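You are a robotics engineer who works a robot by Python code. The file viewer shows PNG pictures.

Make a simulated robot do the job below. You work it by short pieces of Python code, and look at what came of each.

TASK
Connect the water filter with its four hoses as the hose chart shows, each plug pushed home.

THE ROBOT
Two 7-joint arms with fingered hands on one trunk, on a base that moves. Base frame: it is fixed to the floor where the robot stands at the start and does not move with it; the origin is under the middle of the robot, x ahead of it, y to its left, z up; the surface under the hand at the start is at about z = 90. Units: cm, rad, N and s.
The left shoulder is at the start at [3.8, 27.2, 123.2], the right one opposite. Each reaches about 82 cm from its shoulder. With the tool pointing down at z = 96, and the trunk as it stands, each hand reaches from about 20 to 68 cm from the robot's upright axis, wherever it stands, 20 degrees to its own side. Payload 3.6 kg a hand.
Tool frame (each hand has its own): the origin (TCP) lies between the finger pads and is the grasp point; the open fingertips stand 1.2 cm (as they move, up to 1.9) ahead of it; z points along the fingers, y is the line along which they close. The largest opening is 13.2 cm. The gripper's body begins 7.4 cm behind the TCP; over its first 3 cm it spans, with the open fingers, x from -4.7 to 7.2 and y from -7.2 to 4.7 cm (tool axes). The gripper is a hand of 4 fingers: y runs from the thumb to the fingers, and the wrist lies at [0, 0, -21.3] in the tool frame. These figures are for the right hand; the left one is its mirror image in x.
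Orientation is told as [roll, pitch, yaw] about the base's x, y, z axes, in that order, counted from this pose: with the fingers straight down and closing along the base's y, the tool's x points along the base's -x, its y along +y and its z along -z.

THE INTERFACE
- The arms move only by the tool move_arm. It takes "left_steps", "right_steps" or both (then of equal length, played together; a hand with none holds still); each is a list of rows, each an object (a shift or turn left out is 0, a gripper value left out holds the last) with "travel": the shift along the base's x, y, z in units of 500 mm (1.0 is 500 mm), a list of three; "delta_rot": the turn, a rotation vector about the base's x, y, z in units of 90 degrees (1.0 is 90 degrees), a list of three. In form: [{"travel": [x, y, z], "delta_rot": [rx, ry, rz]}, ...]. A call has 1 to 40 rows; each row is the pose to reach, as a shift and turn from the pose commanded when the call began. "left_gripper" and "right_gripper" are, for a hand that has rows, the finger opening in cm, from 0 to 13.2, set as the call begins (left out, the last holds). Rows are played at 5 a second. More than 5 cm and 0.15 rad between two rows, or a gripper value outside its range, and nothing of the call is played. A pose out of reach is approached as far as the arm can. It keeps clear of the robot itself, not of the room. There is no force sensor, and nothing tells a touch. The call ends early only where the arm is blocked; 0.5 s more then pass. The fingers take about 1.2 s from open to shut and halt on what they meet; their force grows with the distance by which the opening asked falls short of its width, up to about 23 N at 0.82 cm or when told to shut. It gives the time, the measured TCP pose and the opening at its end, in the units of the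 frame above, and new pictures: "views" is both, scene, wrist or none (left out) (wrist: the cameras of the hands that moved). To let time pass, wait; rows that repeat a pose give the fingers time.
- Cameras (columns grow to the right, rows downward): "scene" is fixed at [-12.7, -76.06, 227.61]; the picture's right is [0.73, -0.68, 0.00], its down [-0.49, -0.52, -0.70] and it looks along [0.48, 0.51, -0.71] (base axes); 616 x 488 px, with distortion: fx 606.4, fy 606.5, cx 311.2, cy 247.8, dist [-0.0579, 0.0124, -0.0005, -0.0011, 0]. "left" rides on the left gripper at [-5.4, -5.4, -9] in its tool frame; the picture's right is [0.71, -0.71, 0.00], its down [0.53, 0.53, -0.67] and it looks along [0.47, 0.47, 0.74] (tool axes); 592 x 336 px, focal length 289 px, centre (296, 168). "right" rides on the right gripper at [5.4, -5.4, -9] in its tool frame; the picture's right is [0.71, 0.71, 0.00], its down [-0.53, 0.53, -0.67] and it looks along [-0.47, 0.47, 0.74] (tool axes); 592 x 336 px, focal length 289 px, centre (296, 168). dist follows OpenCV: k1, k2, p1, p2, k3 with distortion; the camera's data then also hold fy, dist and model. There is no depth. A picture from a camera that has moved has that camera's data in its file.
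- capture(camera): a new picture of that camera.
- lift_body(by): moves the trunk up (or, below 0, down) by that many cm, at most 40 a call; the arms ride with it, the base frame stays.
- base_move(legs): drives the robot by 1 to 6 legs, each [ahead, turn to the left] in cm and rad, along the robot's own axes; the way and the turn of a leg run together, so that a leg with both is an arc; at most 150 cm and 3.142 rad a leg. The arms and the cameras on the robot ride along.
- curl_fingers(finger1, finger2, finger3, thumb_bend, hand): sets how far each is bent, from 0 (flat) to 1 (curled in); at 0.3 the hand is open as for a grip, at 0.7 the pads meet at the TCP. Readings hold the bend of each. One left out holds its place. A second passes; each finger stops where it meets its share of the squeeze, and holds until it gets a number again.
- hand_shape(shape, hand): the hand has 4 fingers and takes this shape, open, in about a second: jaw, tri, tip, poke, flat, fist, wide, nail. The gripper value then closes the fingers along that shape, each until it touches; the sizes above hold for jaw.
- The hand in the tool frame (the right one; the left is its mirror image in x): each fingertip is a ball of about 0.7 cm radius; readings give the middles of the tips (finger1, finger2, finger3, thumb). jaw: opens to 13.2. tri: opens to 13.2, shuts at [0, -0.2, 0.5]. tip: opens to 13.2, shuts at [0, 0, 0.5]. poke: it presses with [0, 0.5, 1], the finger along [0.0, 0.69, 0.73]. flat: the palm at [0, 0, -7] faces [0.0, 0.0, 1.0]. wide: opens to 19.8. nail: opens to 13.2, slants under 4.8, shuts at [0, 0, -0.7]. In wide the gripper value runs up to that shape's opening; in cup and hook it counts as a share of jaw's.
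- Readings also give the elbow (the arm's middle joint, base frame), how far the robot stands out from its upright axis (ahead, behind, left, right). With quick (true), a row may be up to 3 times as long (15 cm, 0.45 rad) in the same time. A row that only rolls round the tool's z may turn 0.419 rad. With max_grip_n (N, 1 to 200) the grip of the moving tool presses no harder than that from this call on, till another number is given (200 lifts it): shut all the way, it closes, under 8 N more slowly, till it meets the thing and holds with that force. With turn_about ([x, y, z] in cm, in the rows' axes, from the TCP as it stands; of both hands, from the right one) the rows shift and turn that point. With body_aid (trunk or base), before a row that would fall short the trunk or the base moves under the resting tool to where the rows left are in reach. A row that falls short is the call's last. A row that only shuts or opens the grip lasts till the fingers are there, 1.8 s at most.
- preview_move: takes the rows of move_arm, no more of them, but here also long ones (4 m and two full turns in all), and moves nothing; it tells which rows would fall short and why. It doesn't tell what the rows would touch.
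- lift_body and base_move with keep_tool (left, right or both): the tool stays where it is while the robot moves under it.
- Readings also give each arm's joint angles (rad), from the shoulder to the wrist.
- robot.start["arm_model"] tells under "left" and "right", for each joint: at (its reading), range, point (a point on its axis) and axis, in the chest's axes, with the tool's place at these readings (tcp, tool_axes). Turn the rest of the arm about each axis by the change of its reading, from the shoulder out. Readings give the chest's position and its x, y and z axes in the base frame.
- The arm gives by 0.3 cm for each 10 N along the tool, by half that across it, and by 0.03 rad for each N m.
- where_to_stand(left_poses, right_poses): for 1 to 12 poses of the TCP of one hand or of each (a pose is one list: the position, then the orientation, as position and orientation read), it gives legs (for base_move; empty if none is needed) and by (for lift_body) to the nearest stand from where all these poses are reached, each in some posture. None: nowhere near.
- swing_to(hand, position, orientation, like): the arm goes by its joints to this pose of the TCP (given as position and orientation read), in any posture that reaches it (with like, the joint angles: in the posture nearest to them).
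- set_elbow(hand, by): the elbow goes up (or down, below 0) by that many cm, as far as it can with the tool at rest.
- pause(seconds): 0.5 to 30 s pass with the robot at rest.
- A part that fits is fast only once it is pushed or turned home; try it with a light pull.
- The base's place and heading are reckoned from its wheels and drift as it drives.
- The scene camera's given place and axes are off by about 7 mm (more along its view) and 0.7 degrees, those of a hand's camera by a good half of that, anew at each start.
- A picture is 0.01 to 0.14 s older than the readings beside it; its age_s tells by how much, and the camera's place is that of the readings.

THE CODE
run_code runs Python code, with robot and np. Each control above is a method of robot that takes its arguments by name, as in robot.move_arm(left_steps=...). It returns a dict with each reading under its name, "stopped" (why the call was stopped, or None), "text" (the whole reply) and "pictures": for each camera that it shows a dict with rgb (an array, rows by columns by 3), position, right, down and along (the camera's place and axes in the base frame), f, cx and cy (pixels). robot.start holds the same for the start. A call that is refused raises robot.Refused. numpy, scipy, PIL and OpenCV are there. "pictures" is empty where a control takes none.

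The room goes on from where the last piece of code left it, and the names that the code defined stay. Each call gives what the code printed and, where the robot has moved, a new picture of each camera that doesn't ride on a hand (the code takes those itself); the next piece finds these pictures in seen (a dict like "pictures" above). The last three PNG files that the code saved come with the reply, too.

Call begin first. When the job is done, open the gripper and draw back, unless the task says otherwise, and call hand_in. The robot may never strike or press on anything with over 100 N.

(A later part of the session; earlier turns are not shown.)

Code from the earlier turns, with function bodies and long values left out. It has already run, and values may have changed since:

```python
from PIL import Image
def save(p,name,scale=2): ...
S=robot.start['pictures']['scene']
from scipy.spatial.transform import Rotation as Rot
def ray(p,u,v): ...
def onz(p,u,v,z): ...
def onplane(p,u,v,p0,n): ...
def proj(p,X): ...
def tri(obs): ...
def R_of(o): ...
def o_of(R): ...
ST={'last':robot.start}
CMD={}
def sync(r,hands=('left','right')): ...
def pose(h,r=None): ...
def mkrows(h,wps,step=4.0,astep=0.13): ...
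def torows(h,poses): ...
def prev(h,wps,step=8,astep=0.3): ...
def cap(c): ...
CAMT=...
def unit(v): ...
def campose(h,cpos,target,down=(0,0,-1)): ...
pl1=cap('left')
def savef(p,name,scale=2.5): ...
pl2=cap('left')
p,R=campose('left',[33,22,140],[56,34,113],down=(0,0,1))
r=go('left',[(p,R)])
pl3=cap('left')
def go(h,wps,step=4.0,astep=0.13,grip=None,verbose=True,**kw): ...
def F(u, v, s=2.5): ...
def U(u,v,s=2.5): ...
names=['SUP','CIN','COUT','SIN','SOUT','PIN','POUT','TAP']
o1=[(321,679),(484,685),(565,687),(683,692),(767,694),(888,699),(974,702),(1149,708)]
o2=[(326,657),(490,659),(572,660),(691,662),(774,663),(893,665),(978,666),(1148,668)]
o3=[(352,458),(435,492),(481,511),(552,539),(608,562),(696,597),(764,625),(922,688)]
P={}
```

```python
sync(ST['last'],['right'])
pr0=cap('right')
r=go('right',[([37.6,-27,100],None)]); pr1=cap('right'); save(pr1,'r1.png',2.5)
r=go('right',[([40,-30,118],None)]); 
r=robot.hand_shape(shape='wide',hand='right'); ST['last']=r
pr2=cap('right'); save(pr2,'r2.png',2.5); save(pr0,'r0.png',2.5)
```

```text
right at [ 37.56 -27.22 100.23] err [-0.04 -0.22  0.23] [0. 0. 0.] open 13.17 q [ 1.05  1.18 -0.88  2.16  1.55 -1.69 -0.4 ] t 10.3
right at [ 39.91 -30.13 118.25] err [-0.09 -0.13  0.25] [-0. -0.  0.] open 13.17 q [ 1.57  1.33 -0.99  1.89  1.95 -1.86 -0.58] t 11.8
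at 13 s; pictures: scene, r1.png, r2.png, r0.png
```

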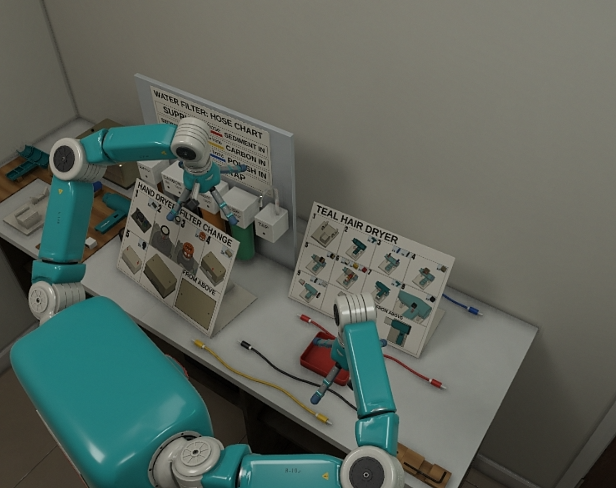

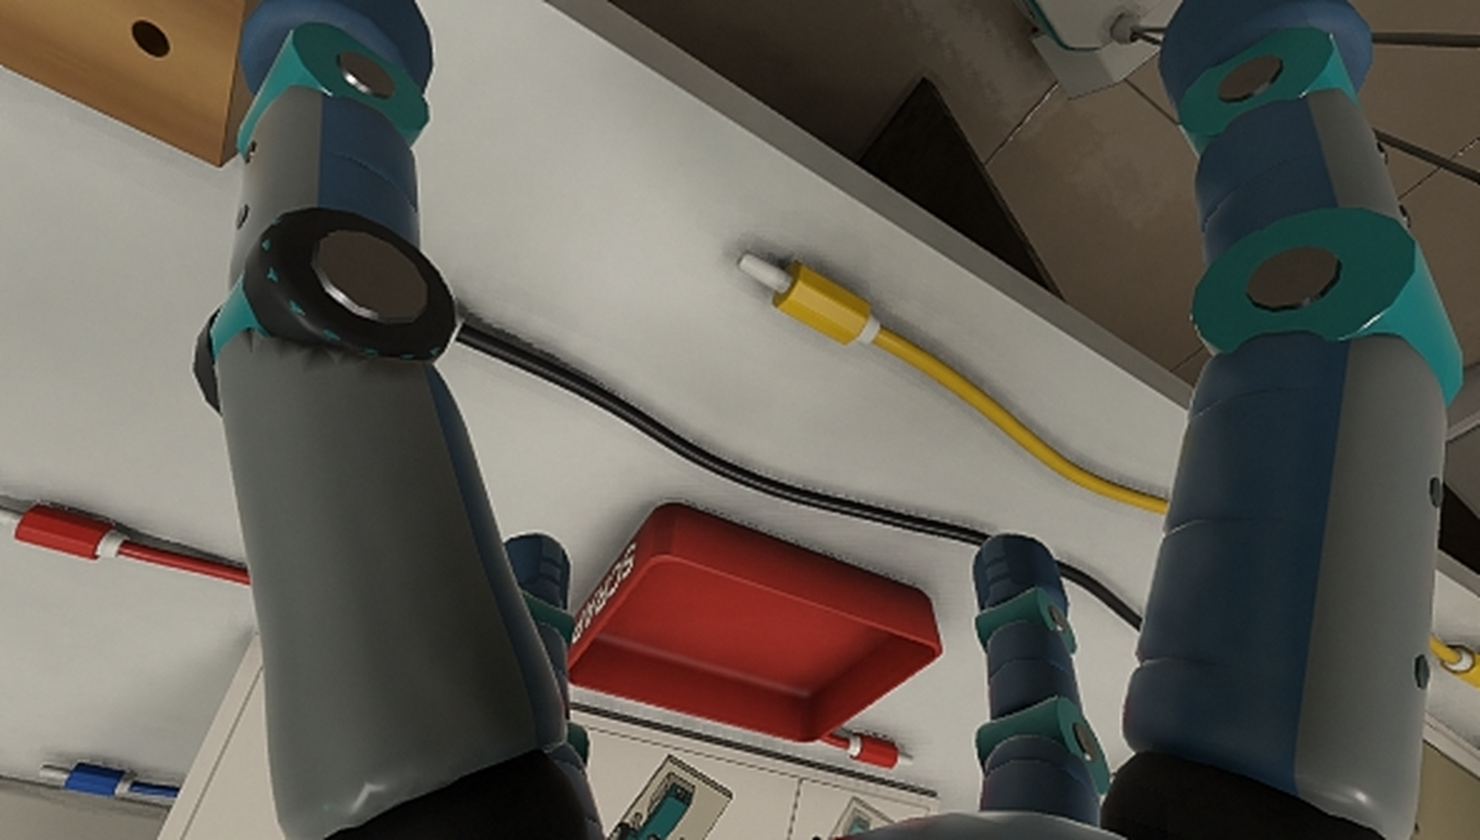

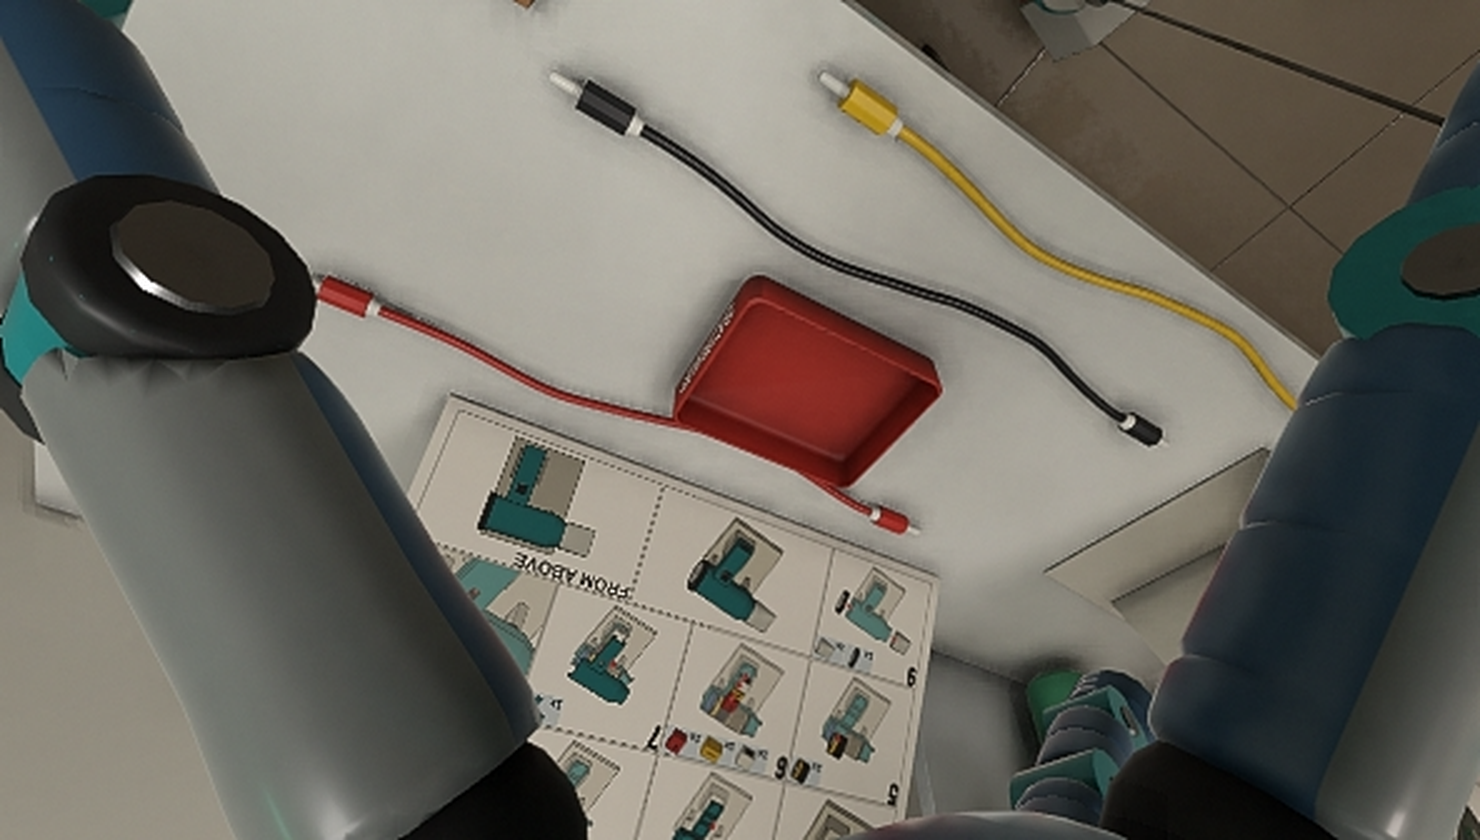

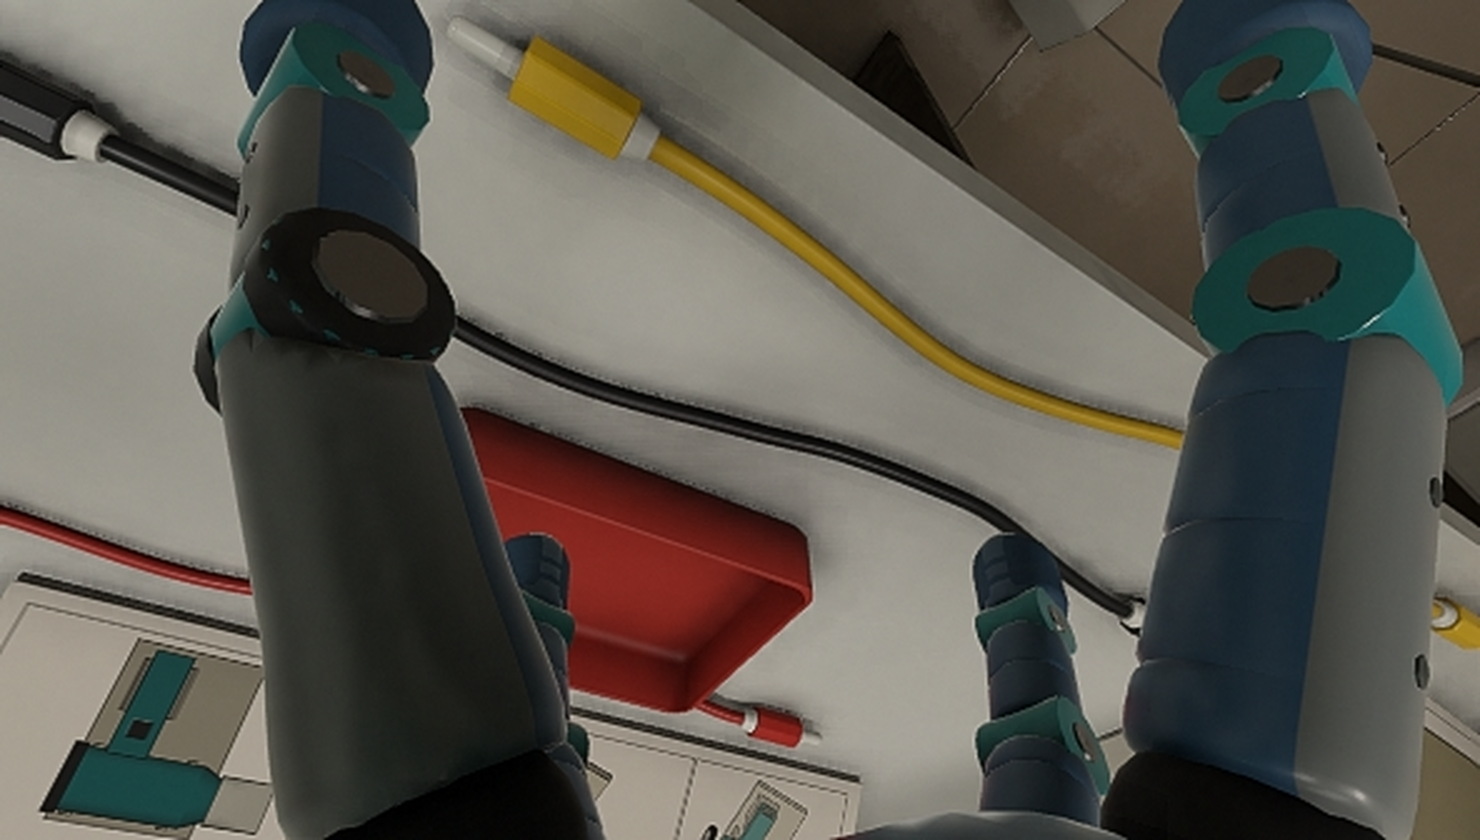

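```python
def crop(p,box,name,scale=6,flip=False):
    im=Image.fromarray(np.asarray(p['rgb']).astype(np.uint8))
    if flip: im=im.rotate(180)
    im=im.crop(box); im.resize((int(im.width*scale),int(im.height*scale)),Image.BICUBIC).save(name)
crop(pr0,(160,0,300,90),'c0.png',9)
for n,a,b,c in [('tip',(451,27),(741,261),(821,75)),('bodyfront',(523,68),(786,285),(849,96)),('bodyrear',(630,129),(858,321),(888,123)),('collarend',(652,145),(876,333),(899,132))]:
    print(n,tri([(pr0,*U(*a)),(pr1,*U(*b)),(pr2,*U(*c))]))
print('red tip',tri([(pr0,*U(820,740)),(pr1,*U(912,758)),(pr2,*U(918,530)),(S,*U(744,787))]))
r=robot.hand_shape(shape='jaw',hand='right'); print(r['right_fingertips'],r['right_bend'])
for b in (0.0,0.15,0.4,0.5,0.6,0.7,0.8,0.9,1.0):
    r=robot.curl_fingers(finger1=b,hand='right'); print(b,r['right_fingertips'][0],r['right_bend'])
ST['last']=r
save(cap('right'),'r.png',2.5)
```

```text
tip (array([ 39.46, -25.11,  90.74]), array([0.07, 0.14, 0.16]))
bodyfront (array([ 39.1 , -23.53,  90.73]), array([0.07, 0.08, 0.06]))
bodyrear (array([ 38.5 , -21.02,  90.58]), array([0.07, 0.12, 0.16]))
collarend (array([ 38.32, -20.43,  90.87]), array([0.06, 0.11, 0.14]))
red tip (array([56.8 ,  6.31, 90.41]), array([0.53, 0.62, 0.62, 1.68]))
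[[7.27, 0.05, 0.65], [0.06, 7.38, 0.49], [-7.16, 0.01, 0.66], [-0.08, -7.28, 0.47]] [0.31, 0.29, 0.3, 0.13]
0.0 [9.8, 0.0, -1.12] [0.0, 0.3, 0.3, 0.23]
0.15 [8.87, 0.03, -0.37] [0.14, 0.3, 0.3, 0.2]
0.4 [6.53, 0.0, 0.61] [0.34, 0.3, 0.3, 0.3]
0.5 [4.08, 0.0, 0.53] [0.49, 0.3, 0.3, 0.31]
0.6 [2.45, -0.09, 0.57] [0.59, 0.3, 0.3, 0.31]
0.7 [0.67, 0.01, 0.55] [0.69, 0.3, 0.3, 0.32]
0.8 [-0.62, 0.05, -0.54] [0.79, 0.3, 0.3, 0.32]
0.9 [-1.53, -0.03, -2.01] [0.89, 0.3, 0.3, 0.32]
1.0 [-1.87, -0.03, -3.69] [0.99, 0.3, 0.3, 0.32]
at 23 s; pictures: scene, c0.png, r.png
```

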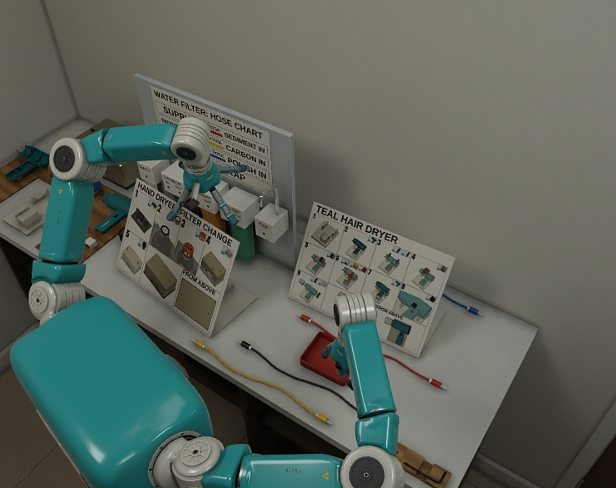

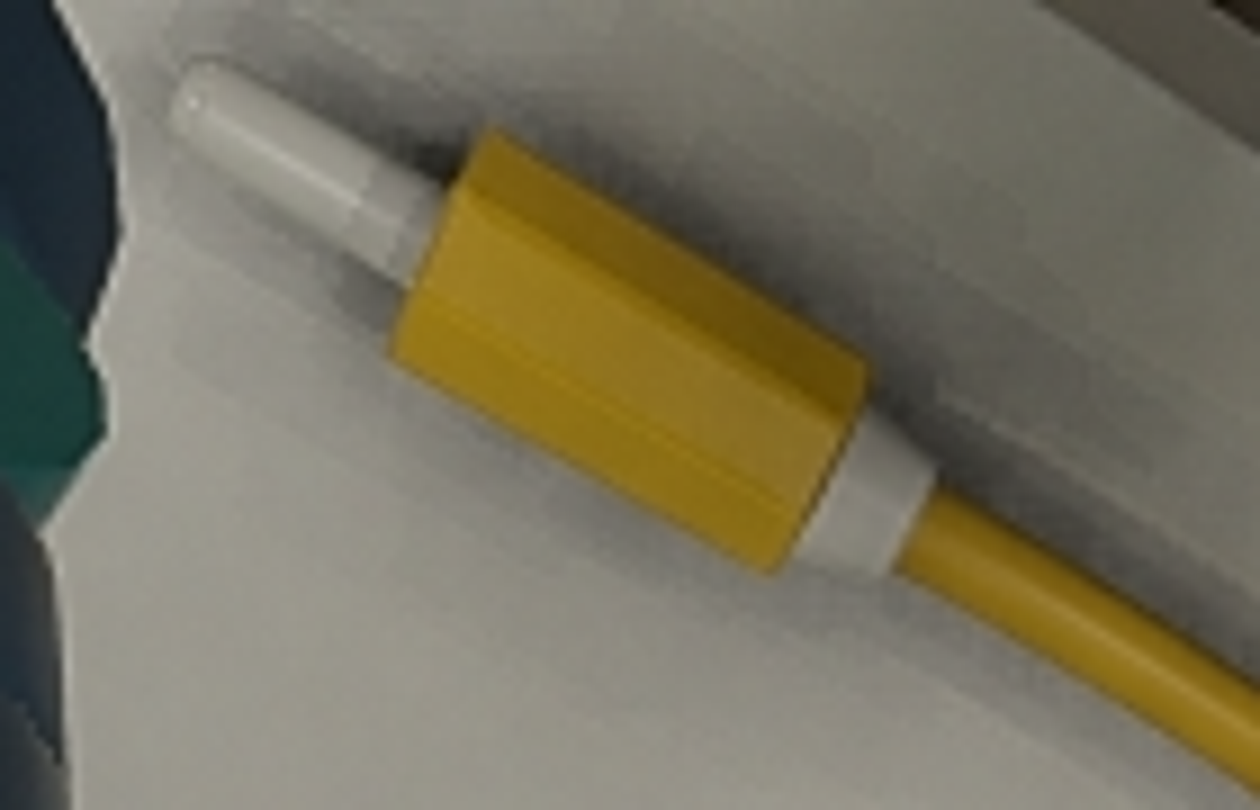

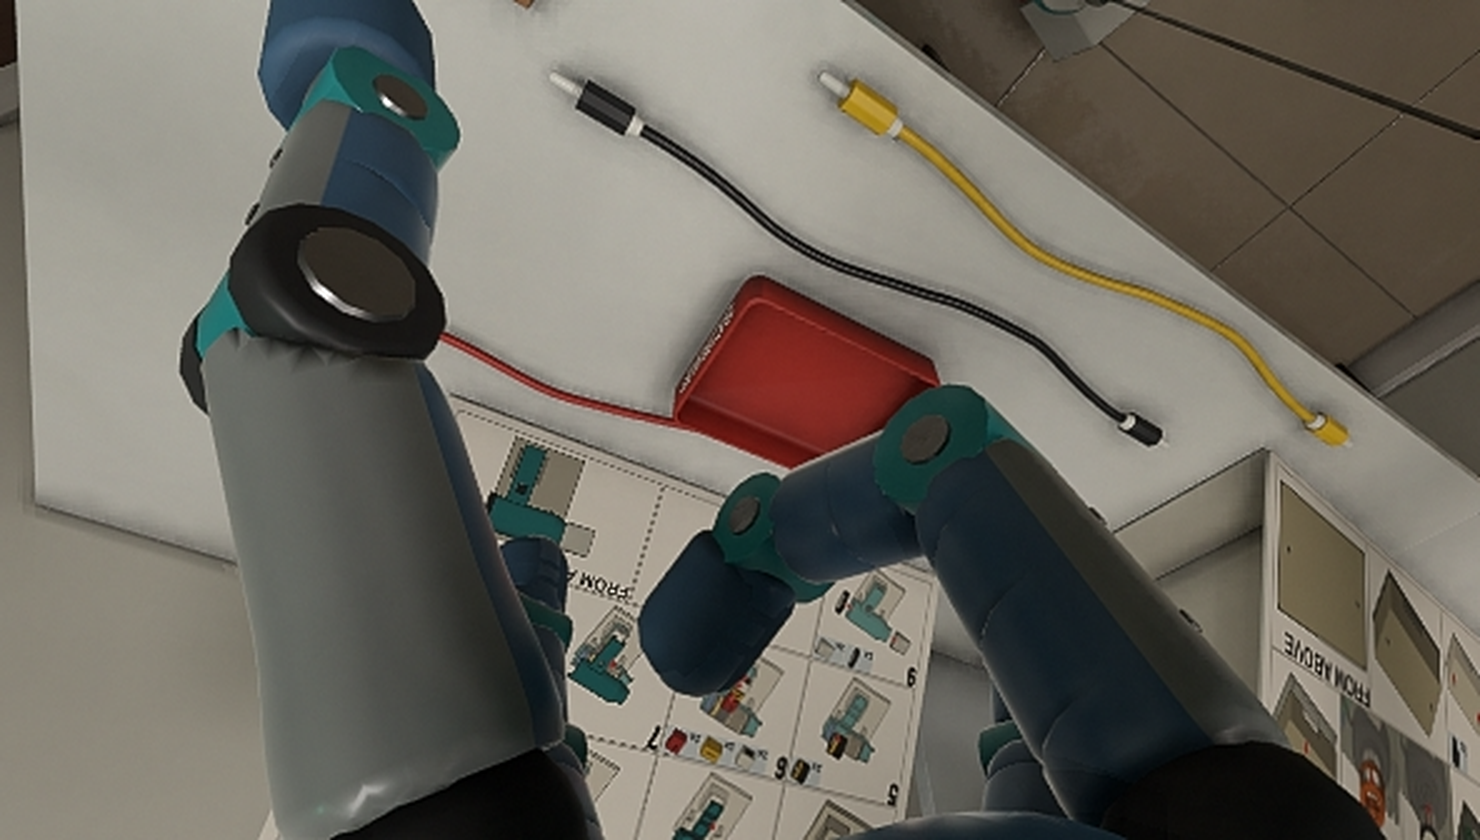

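```python
def toolcam(h):
    c,M=CAMT[h]; return dict(position=c,right=M[:,0],down=M[:,1],along=M[:,2],f=288.9,cx=296.,cy=168.)
TR=toolcam('right'); TL=toolcam('left')
for n,(u,v) in dict(pip=(925,440),dip=(745,515)).items(): print(n,onplane(TR,*U(u,v),[0,-0.85,0],[0,1,0]))
for n,(u,v) in dict(pip=(1295,277),dip=(1250,77)).items(): print('open',n,onplane(TR,*U(u,v),[0,-0.85,0],[0,1,0]))
r=robot.curl_fingers(finger1=1,finger3=1,hand='right'); print(r['right_fingertips'],r['right_bend'])
r=robot.curl_fingers(finger2=0.6,thumb_bend=0.6,hand='right'); print(r['right_fingertips'],r['right_bend'])
r=robot.pause(seconds=1); print(r['right_fingertips'],r['right_bend'],r['right_opening'])
save(cap('right'),'r.png',2.5)
r=robot.curl_fingers(finger2=0.3,thumb_bend=0.3,hand='right')
r=robot.curl_fingers(finger1=0.3,finger3=0.3,hand='right')
r=robot.hand_shape(shape='tri',hand='right')
r=go('right',[(None,None)],grip=1.6); r=robot.pause(seconds=0.5);print('tri',r['right_fingertips'],r['right_bend'],r['right_opening'])
save(cap('right'),'r2.png',2.5)
r=robot.hand_shape(shape='jaw',hand='right')
r=go('right',[(None,None)],grip=1.6); r=robot.pause(seconds=0.5);print('jaw',r['right_fingertips'],r['right_bend'],r['right_opening'])
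save(cap('right'),'r3.png',2.5)
```

```text
pip [ 3.31 -0.85 -4.04]
dip [ 0.92 -0.85 -3.51]
open pip [ 6.28 -0.85 -4.61]
open dip [ 7.15 -0.85 -2.29]
[[-1.77, 0.05, -3.86], [0.0, 7.29, 0.56], [-3.1, 0.04, 0.76], [0.04, -7.39, 0.5]] [1.0, 0.3, 0.55, 0.32]
[[-1.69, -0.05, -3.93], [0.04, 2.93, 0.73], [1.06, -0.07, -1.88], [-0.08, -2.29, 0.57]] [1.0, 0.56, 0.86, 0.6]
[[-1.65, -0.09, -4.1], [0.0, 2.36, 0.47], [1.18, -0.01, -2.15], [-0.07, -2.08, 0.23]] [1.0, 0.6, 0.89, 0.61] 3.71
right at [ 39.93 -30.14 118.23] err [-0.07 -0.14  0.23] [0. 0. 0.] open 1.41 q [ 1.57  1.32 -0.99  1.89  1.95 -1.86 -0.58] t 32.8
tri [[1.4, -0.03, 0.53], [0.01, 1.49, 0.54], [-1.45, 0.04, 0.52], [-0.07, -1.34, 0.41]] [0.65, 0.65, 0.65, 0.65] 1.6
right at [ 39.93 -30.13 118.23] err [-0.07 -0.13  0.23] [0. 0. 0.] open 1.58 q [ 1.57  1.32 -0.99  1.89  1.95 -1.86 -0.58] t 37.3
jaw [[1.5, 0.09, 0.52], [0.0, 1.5, 0.57], [-1.39, -0.01, 0.47], [-0.01, -1.49, 0.51]] [0.65, 0.65, 0.66, 0.65] 1.61
at 38 s; pictures: scene, r.png, r2.png, r3.png
```

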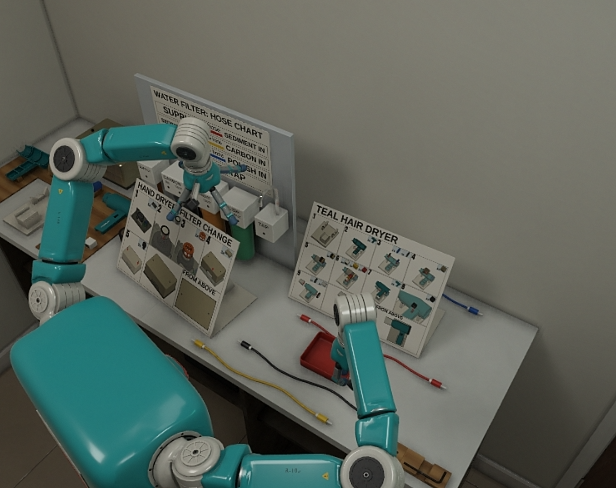

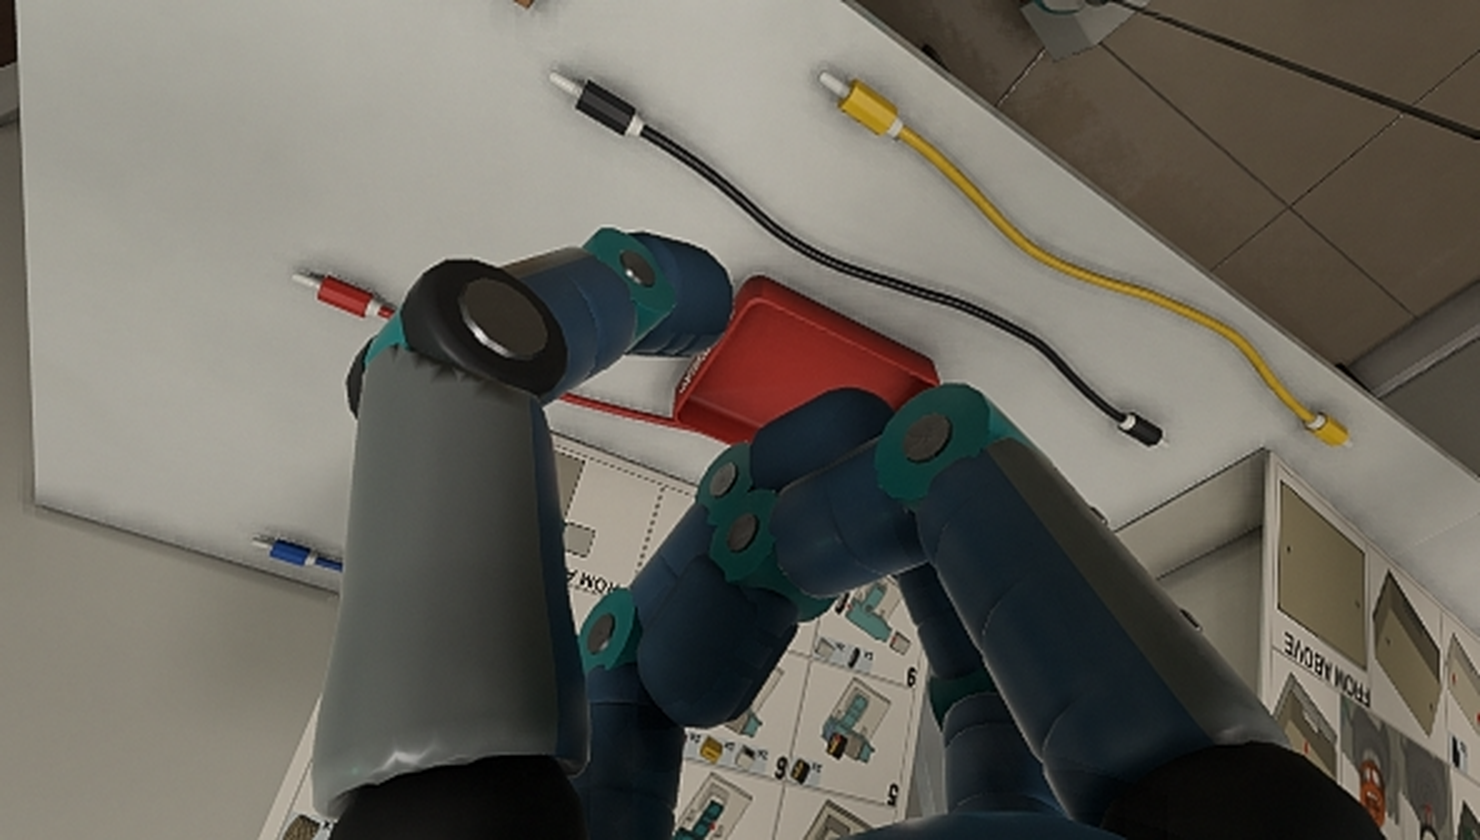

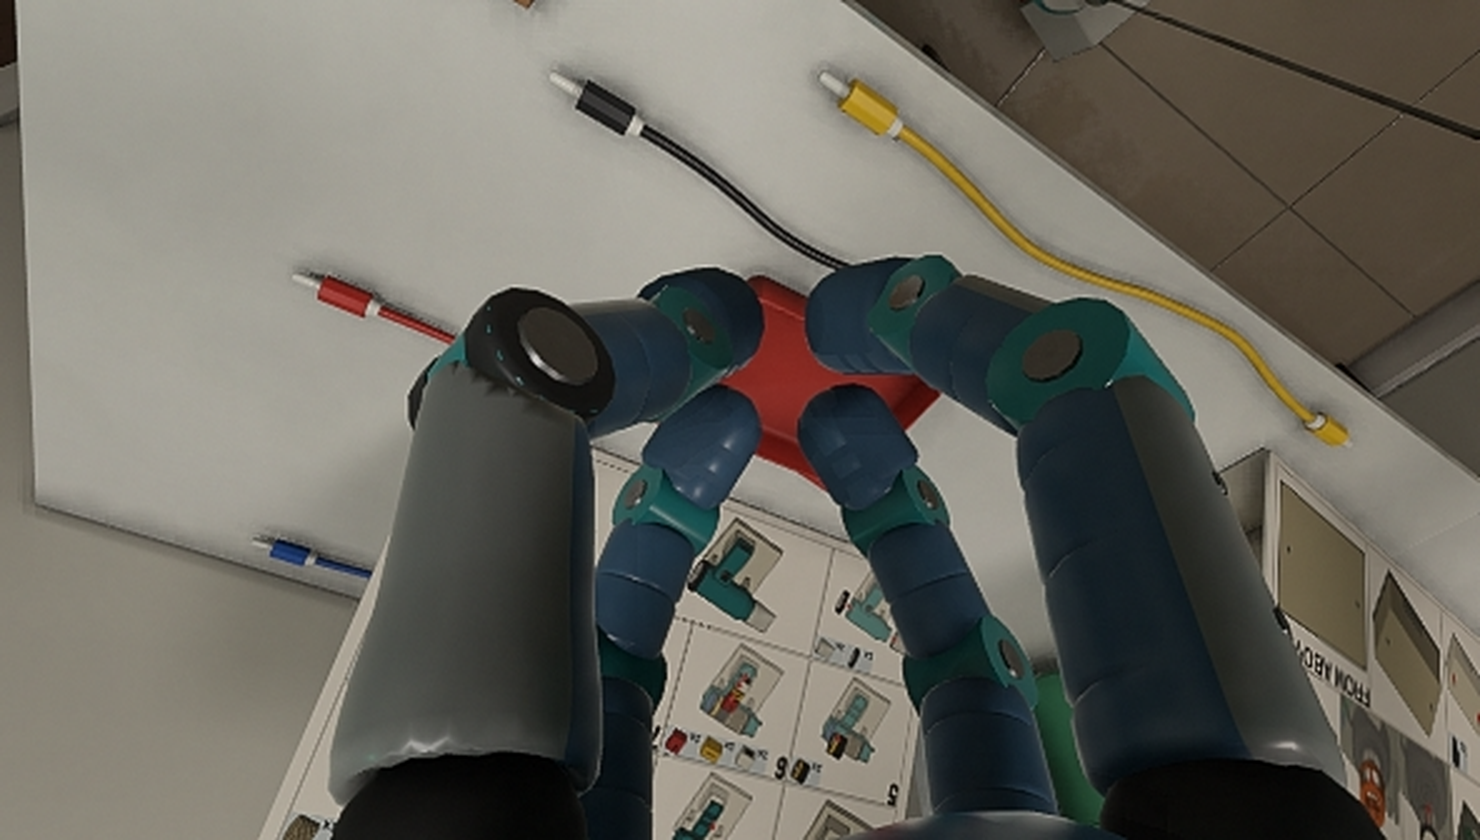

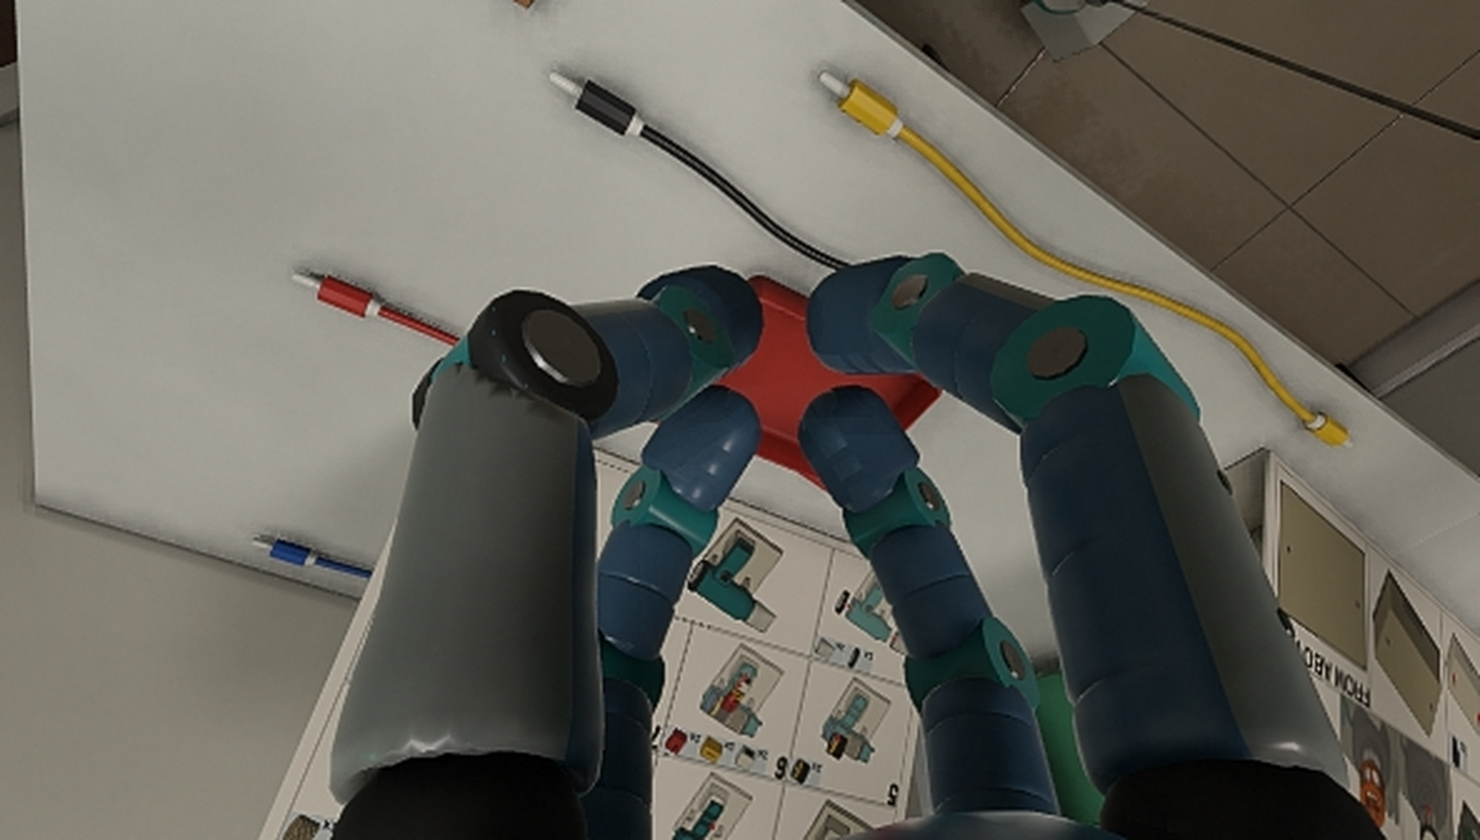

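```python
for n,(u,v) in dict(pip=(1055,348),dip=(908,290)).items(): print('1.6',n,onplane(TR,*U(u,v),[0,-0.85,0],[0,1,0]))
r=robot.hand_shape(shape='wide',hand='right'); ST['last']=r
print('edge',onz(pr2,*U(845,0),90),onz(pr2,*U(1320,355),90),'right end',onz(pr2,*U(35,505),90),onz(pr2,*U(20,0),90))
p,R=campose('right',[60,-48,135],[88,-15,90],down=(0,0,1))
print(p,o_of(R)); r=prev('right',[([45,-35,128],None),(p,R)])
```

```text
1.6 pip [ 4.7  -0.85 -3.92]
1.6 dip [ 3.61 -0.85 -1.72]
edge [ 36.67 -26.74  90.  ] [27.85 10.24 90.  ] right end [102.98 -44.05  90.  ] [ 63.3  -53.16  90.  ]
[ 65.14 -41.94 126.27] [ 0.02 -0.02  0.08]
right hand would fall short: row 4, 5 (row 4: joint 6 at its end (1 is at the shoulder); short by 0.9 cm and 0.0 rad; no clear posture reaches the last pose from here; it does with the base 10.0 cm ahead and 0.0 to the left and the trunk moved by 15.0; with body_aid the robot looks for a place from which the rows are in reach)
right fingertips at the last pose, as now bent (base frame): [[54.7, -42.9, 128.0], [64.2, -31.7, 128.5], [75.4, -41.2, 128.6], [65.9, -52.0, 127.8]]
at 39 s; pictures: scene
```

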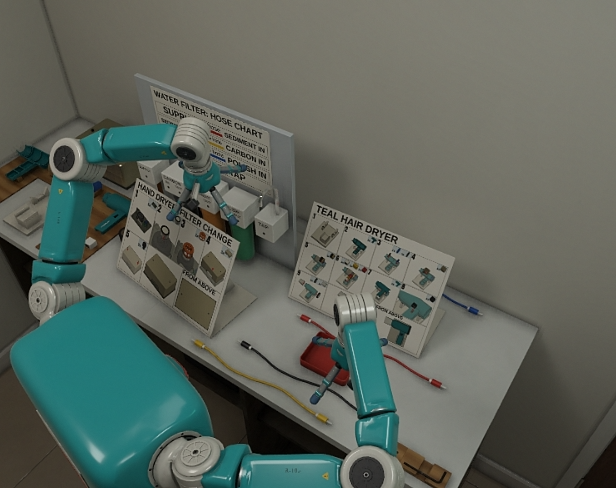

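```python
from scipy.optimize import least_squares
AM=robot.start['arm_model']
def fk_chest(h,q):
    m=AM[h]; T=np.eye(4); pts=[]
    for i in range(7):
        a=unit(m['axis'][i]); pt=np.array(m['point'][i],float)
        pts.append(T[:3,:3]@pt+T[:3,3])
        Ri=Rot.from_rotvec(a*(q[i]-m['at'][i])).as_matrix()
        Ti=np.eye(4); Ti[:3,:3]=Ri; Ti[:3,3]=pt-Ri@pt; T=T@Ti
    return T[:3,:3]@np.array(m['tcp'])+T[:3,3],T[:3,:3]@np.array(m['tool_axes']).T,np.array(pts)
def chest(r=None):
    r=r or ST['last']; return np.array(r['chest position'],float),np.array(r['chest axes'],float).T
def fk(h,q,ch=None):
    cp,cR=ch or chest(); p,R,pts=fk_chest(h,q); return cp+cR@p,cR@R,cp+pts@cR.T
for h in ('left','right'):
    p_,R_,pts=fk(h,ST['last'][h+'_joint angles']); print(p_,pose(h)[0],np.abs(R_-pose(h)[1]).max(),pts[3],ST['last'][h+'_elbow'])
def ik(h,p,R,q0=None,ch=None,margin=0.08,w=0.02):
    rg=np.array(AM[h]['range']); lo,hi=rg[:,0]+margin,rg[:,1]-margin
    q0=np.clip(np.array(q0 if q0 is not None else ST['last'][h+'_joint angles'],float),lo+1e-3,hi-1e-3)
    def f(q):
        a,B,_=fk(h,q,ch); return np.r_[a-p,20*Rot.from_matrix(B@R.T).as_rotvec(),w*(q-q0)]
    s=least_squares(f,q0,bounds=(lo,hi)); return s.x,np.linalg.norm(s.fun[:6])
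def chest_at(x,y,hd,z): return np.array([x,y,z]),Rot.from_euler('z',hd).as_matrix()
p,R=campose('right',[62,-52,124],[88,-12,92],down=(0,0,1))
print(p,o_of(R),ik('right',p,R)); r=prev('right',[([45,-40,120],None),(p,R)])
```

```text
[ 42.1   19.15 135.8 ] [ 42.07  19.05 135.47] 0.002169339351315913 [ 21.68  37.3  147.06] [21.49, 37.35, 147.07]
[ 39.95 -30.   118.56] [ 39.93 -30.14 118.23] 0.0027311938454370635 [ 22.86 -51.42 130.59] [22.79, -51.38, 130.47]
[ 67.24 -43.94 117.15] [ 0.18 -0.17  0.19] (array([ 1.73,  0.78, -1.53,  0.19,  2.01, -1.58, -1.97]), np.float64(3.4888218592216074))
right hand would fall short: row 5 (row 5: the arm is stretched; short by 6.0 cm and 0.087 rad; no clear posture reaches the last pose from here; it does with the base 10.0 cm ahead and 0.0 to the left and the trunk moved by 15.0; it does with the tool turned by [0.122, -0.506, -0.087] rad about the base axes; with body_aid the robot looks for a place from which the rows are in reach)
right fingertips at the last pose, as now bent (base frame): [[56.9, -46.4, 117.3], [64.7, -34.4, 121.0], [77.0, -42.4, 120.9], [69.2, -54.3, 117.3]]
at 39 s; pictures: scene
```

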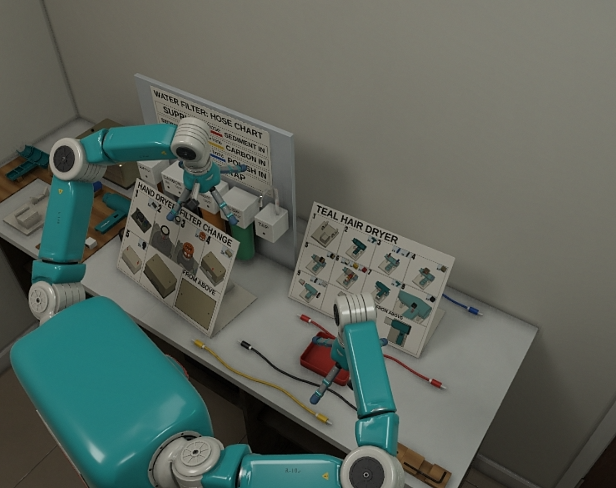

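```python
r=robot.lift_body(by=12); sync(r); print(r['chest position'],r['chest axes'],r['left_position'],r['right_position'],r['stands out'])
def viewsearch(h,cpos,target,n=24,ch=None):
    al=unit(np.array(target,float)-np.array(cpos,float)); a=unit(np.cross(al,[0,0,1.])); b=np.cross(al,a); out=[]
    for k in range(n):
        th=2*np.pi*k/n
        p,R=campose(h,cpos,target,down=a*np.cos(th)+b*np.sin(th))
        q,e=ik(h,p,R,ch=ch); ang=np.linalg.norm(Rot.from_matrix(R@CMD[h][1].T).as_rotvec())
        if e<0.3: out.append((ang,p,R,q))
    out.sort(key=lambda x:x[0]); return out
o=viewsearch('right',[70,-42,140],[88,-12,90])
for a,p,R,q in o[:6]: print(round(a,2),p,R[:,2],q)
```

```text
[0.09, -0.07, 131.83] [[1.0, 0.0, -0.0027], [0.0, 1.0, 0.0], [0.0027, 0.0, 1.0]] [42.37, 19.11, 147.41] [39.97, -30.09, 130.19] [53.1, 25.0, 44.3, 58.2]
1.25 [ 73.65 -36.46 130.24] [ 0.57 -0.17 -0.8 ] [ 1.66  0.71 -1.21  0.58  1.27 -1.24 -2.43]
1.51 [ 73.72 -36.42 130.28] [ 0.7  -0.09 -0.71] [ 1.56  0.89 -1.16  0.91  1.22 -1.1  -2.48]
1.77 [ 73.76 -36.37 130.33] [ 0.79  0.02 -0.61] [ 1.47  0.99 -1.11  1.08  1.22 -0.92 -2.65]
2.03 [ 73.79 -36.3  130.38] [ 0.85  0.16 -0.51] [ 1.43  1.07 -1.17  1.14  1.37 -0.69 -2.92]
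2.55 [ 73.78 -36.16 130.47] [ 0.82  0.45 -0.34] [ 1.72  1.09 -1.95  1.    0.16  0.4  -1.65]
2.81 [ 73.74 -36.08 130.5 ] [ 0.75  0.6  -0.28] [ 1.57  1.03 -1.75  0.76  0.15  0.69 -1.91]
at 41 s; pictures: scene
```

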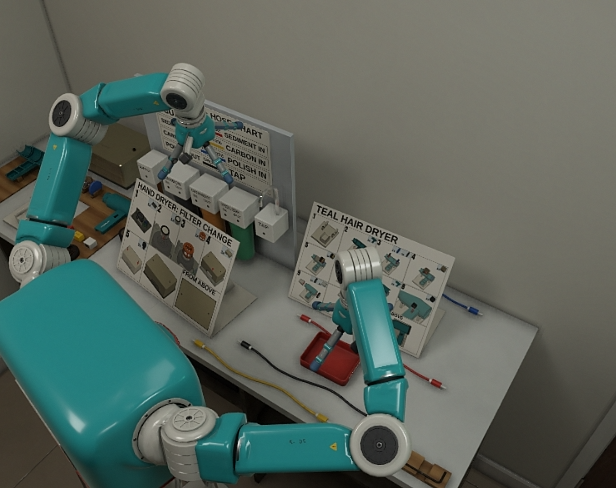

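```python
a,p,R,q=o[1]
p=p+np.array([3,-2,2])
rr=prev('right',[([60,-36,134],R),(p,R)])
if 'every row' in rr['text']:
    r=go('right',[([60,-36,134],R),(p,R)]); pr3=cap('right'); save(pr3,'r.png',2.5)
```

```text
every row is in reach
right fingertips at the last pose, as now bent (base frame): [[73.3, -48.4, 132.8], [68.4, -36.2, 126.4], [77.6, -28.1, 134.5], [82.6, -40.4, 140.8]]
right at [ 76.7  -38.43 132.46] err [-0.02 -0.01  0.18] [ 0.   -0.01  0.  ] open 19.29 q [ 1.65  0.7  -1.07  0.45  1.26 -1.07 -2.8 ] t 45.3
at 45 s; pictures: scene, r.png
```

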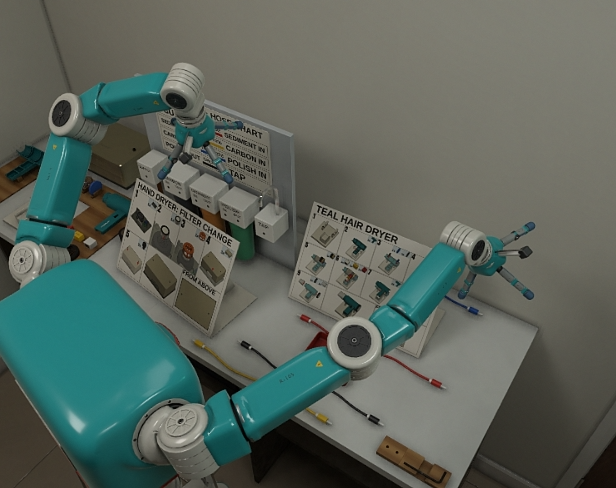

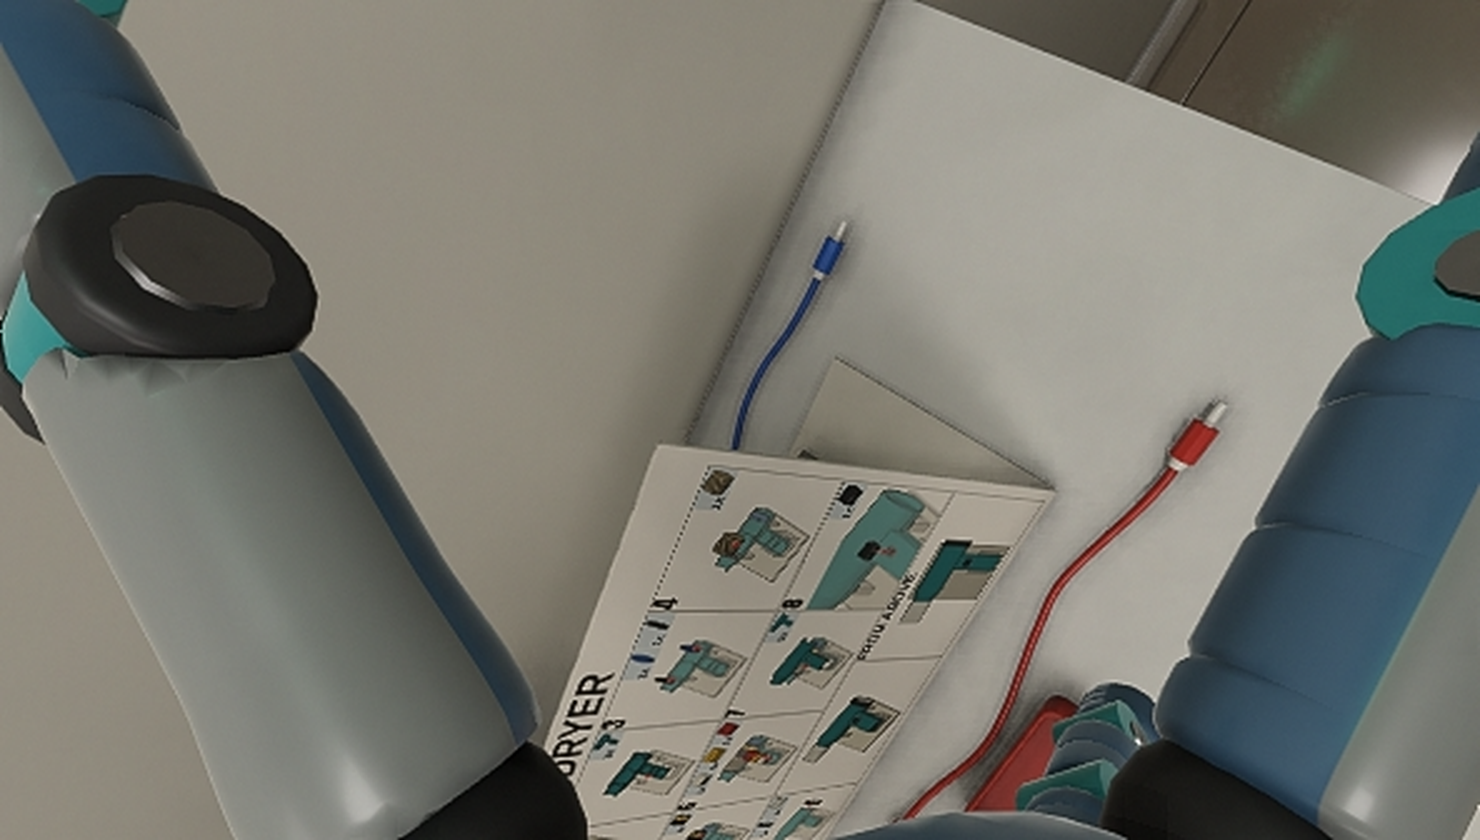

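```python
for n,(u,v),z in [('blue tip',(843,222),90.75),('blue body',(828,256),90.75),('blue hose',(737,445),90.3),('wall1',(884,0),90),('wall2',(688,440),90),('s2 basecorner',(837,357),90),('s2 front',(1055,490),90),('red tip',(1220,402),90.75),('red body',(1194,443),90.75),('end1',(915,0),90),('end2',(1437,205),90)]:
    print(n,onz(pr3,*U(u,v),z))
print('s2TR',tri([(pr3,*U(657,445)),(S,*U(1137,643))]))
Rdown=R_of([0,0,0])
r=go('right',[([58,-32,134],None),([42,-22,128],Rdown)])
o=viewsearch('right',[48,-2,128],[50,30,102])
for a,p,R,q in o[:6]: print(round(a,2),p,R[:,2],q)
```

```text
blue tip [ 95.23 -31.37  90.75]
blue body [ 94.51 -28.69  90.75]
blue hose [ 90.57 -10.73  90.3 ]
wall1 [103.44 -44.47  90.  ]
wall2 [94.72 -6.76 90.  ]
s2 basecorner [ 88.88 -23.17  90.  ]
s2 front [ 70.67 -27.99  90.  ]
red tip [ 68.58 -39.09  90.75]
red body [ 67.66 -36.4   90.75]
end1 [101.38 -45.64  90.  ]
end2 [ 69.49 -52.77  90.  ]
s2TR (array([ 84.37, -24.73, 118.28]), array([0.64, 0.64]))
right at [ 42.01 -22.05 128.15] err [ 0.01 -0.05  0.15] [-0.01  0.   -0.01] open 19.29 q [ 1.67  1.1  -1.15  1.83  1.91 -1.76 -0.43] t 49.4
0.54 [ 48.4    6.98 120.35] [-0.32  0.23 -0.92] [ 1.73  0.07 -1.15  0.54  1.94 -1.73 -1.07]
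0.59 [ 48.47   6.95 120.32] [-0.16  0.18 -0.97] [ 1.73  0.17 -1.2   0.83  1.85 -1.61 -1.09]
0.74 [ 48.56   6.94 120.31] [ 0.01  0.16 -0.99] [ 1.73  0.25 -1.24  1.07  1.73 -1.51 -1.12]
0.94 [ 48.64   6.94 120.32] [ 0.18  0.16 -0.97] [ 1.74  0.32 -1.28  1.28  1.6  -1.41 -1.15]
1.16 [ 48.72   6.96 120.35] [ 0.35  0.19 -0.92] [ 1.75  0.38 -1.33  1.47  1.43 -1.31 -1.17]
1.39 [ 48.79   6.99 120.39] [ 0.49  0.25 -0.84] [ 1.76  0.44 -1.38  1.64  1.24 -1.21 -1.18]
at 49 s; pictures: scene
```

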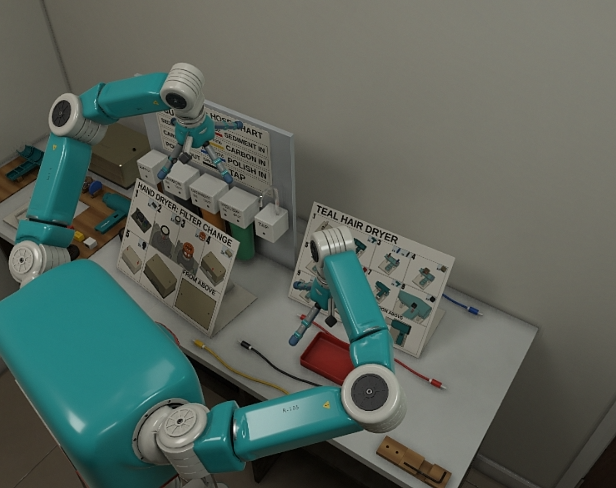

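```python
r=go('left',[([40,40,147],None)])
o=viewsearch('right',[54,-8,126],[52,30,103])
a,p,R,q=o[2]; print(p,R[:,2],q)
r=go('right',[(p,R)]); pr4=cap('right'); savef(pr4,'r4.png')
o=viewsearch('right',[44,-8,122],[52,30,105])
a,p,R,q=o[0]; print(p,R[:,2],q)
r=go('right',[(p,R)]); pr5=cap('right'); savef(pr5,'r5.png')
```

```text
left at [ 39.98  39.96 146.94] err [-0.02 -0.04 -0.06] [0. 0. 0.] open 19.61 q [ 2.35  1.45 -1.63  1.58 -1.22  1.97 -2.63] t 51.2
[ 53.56   1.92 119.63] [ 0.16  0.31 -0.94] [ 1.62  0.46 -1.22  1.26  1.63 -1.3  -1.45]
right at [ 53.38   1.91 119.61] err [-0.18 -0.01 -0.02] [ 0. -0.  0.] open 19.29 q [ 1.59  0.46 -1.16  1.28  1.59 -1.33 -1.45] t 53.6
[ 46.28   2.43 116.98] [ 0.26  0.38 -0.89] [ 1.46  0.56 -1.15  1.75  1.34 -1.26 -0.82]
right at [ 46.19   2.37 117.14] err [-0.09 -0.06  0.16] [ 0.   -0.01 -0.01] open 19.29 q [ 1.5   0.59 -1.21  1.76  1.35 -1.2  -0.79] t 54.7
at 55 s; pictures: scene, r4.png, r5.png
```

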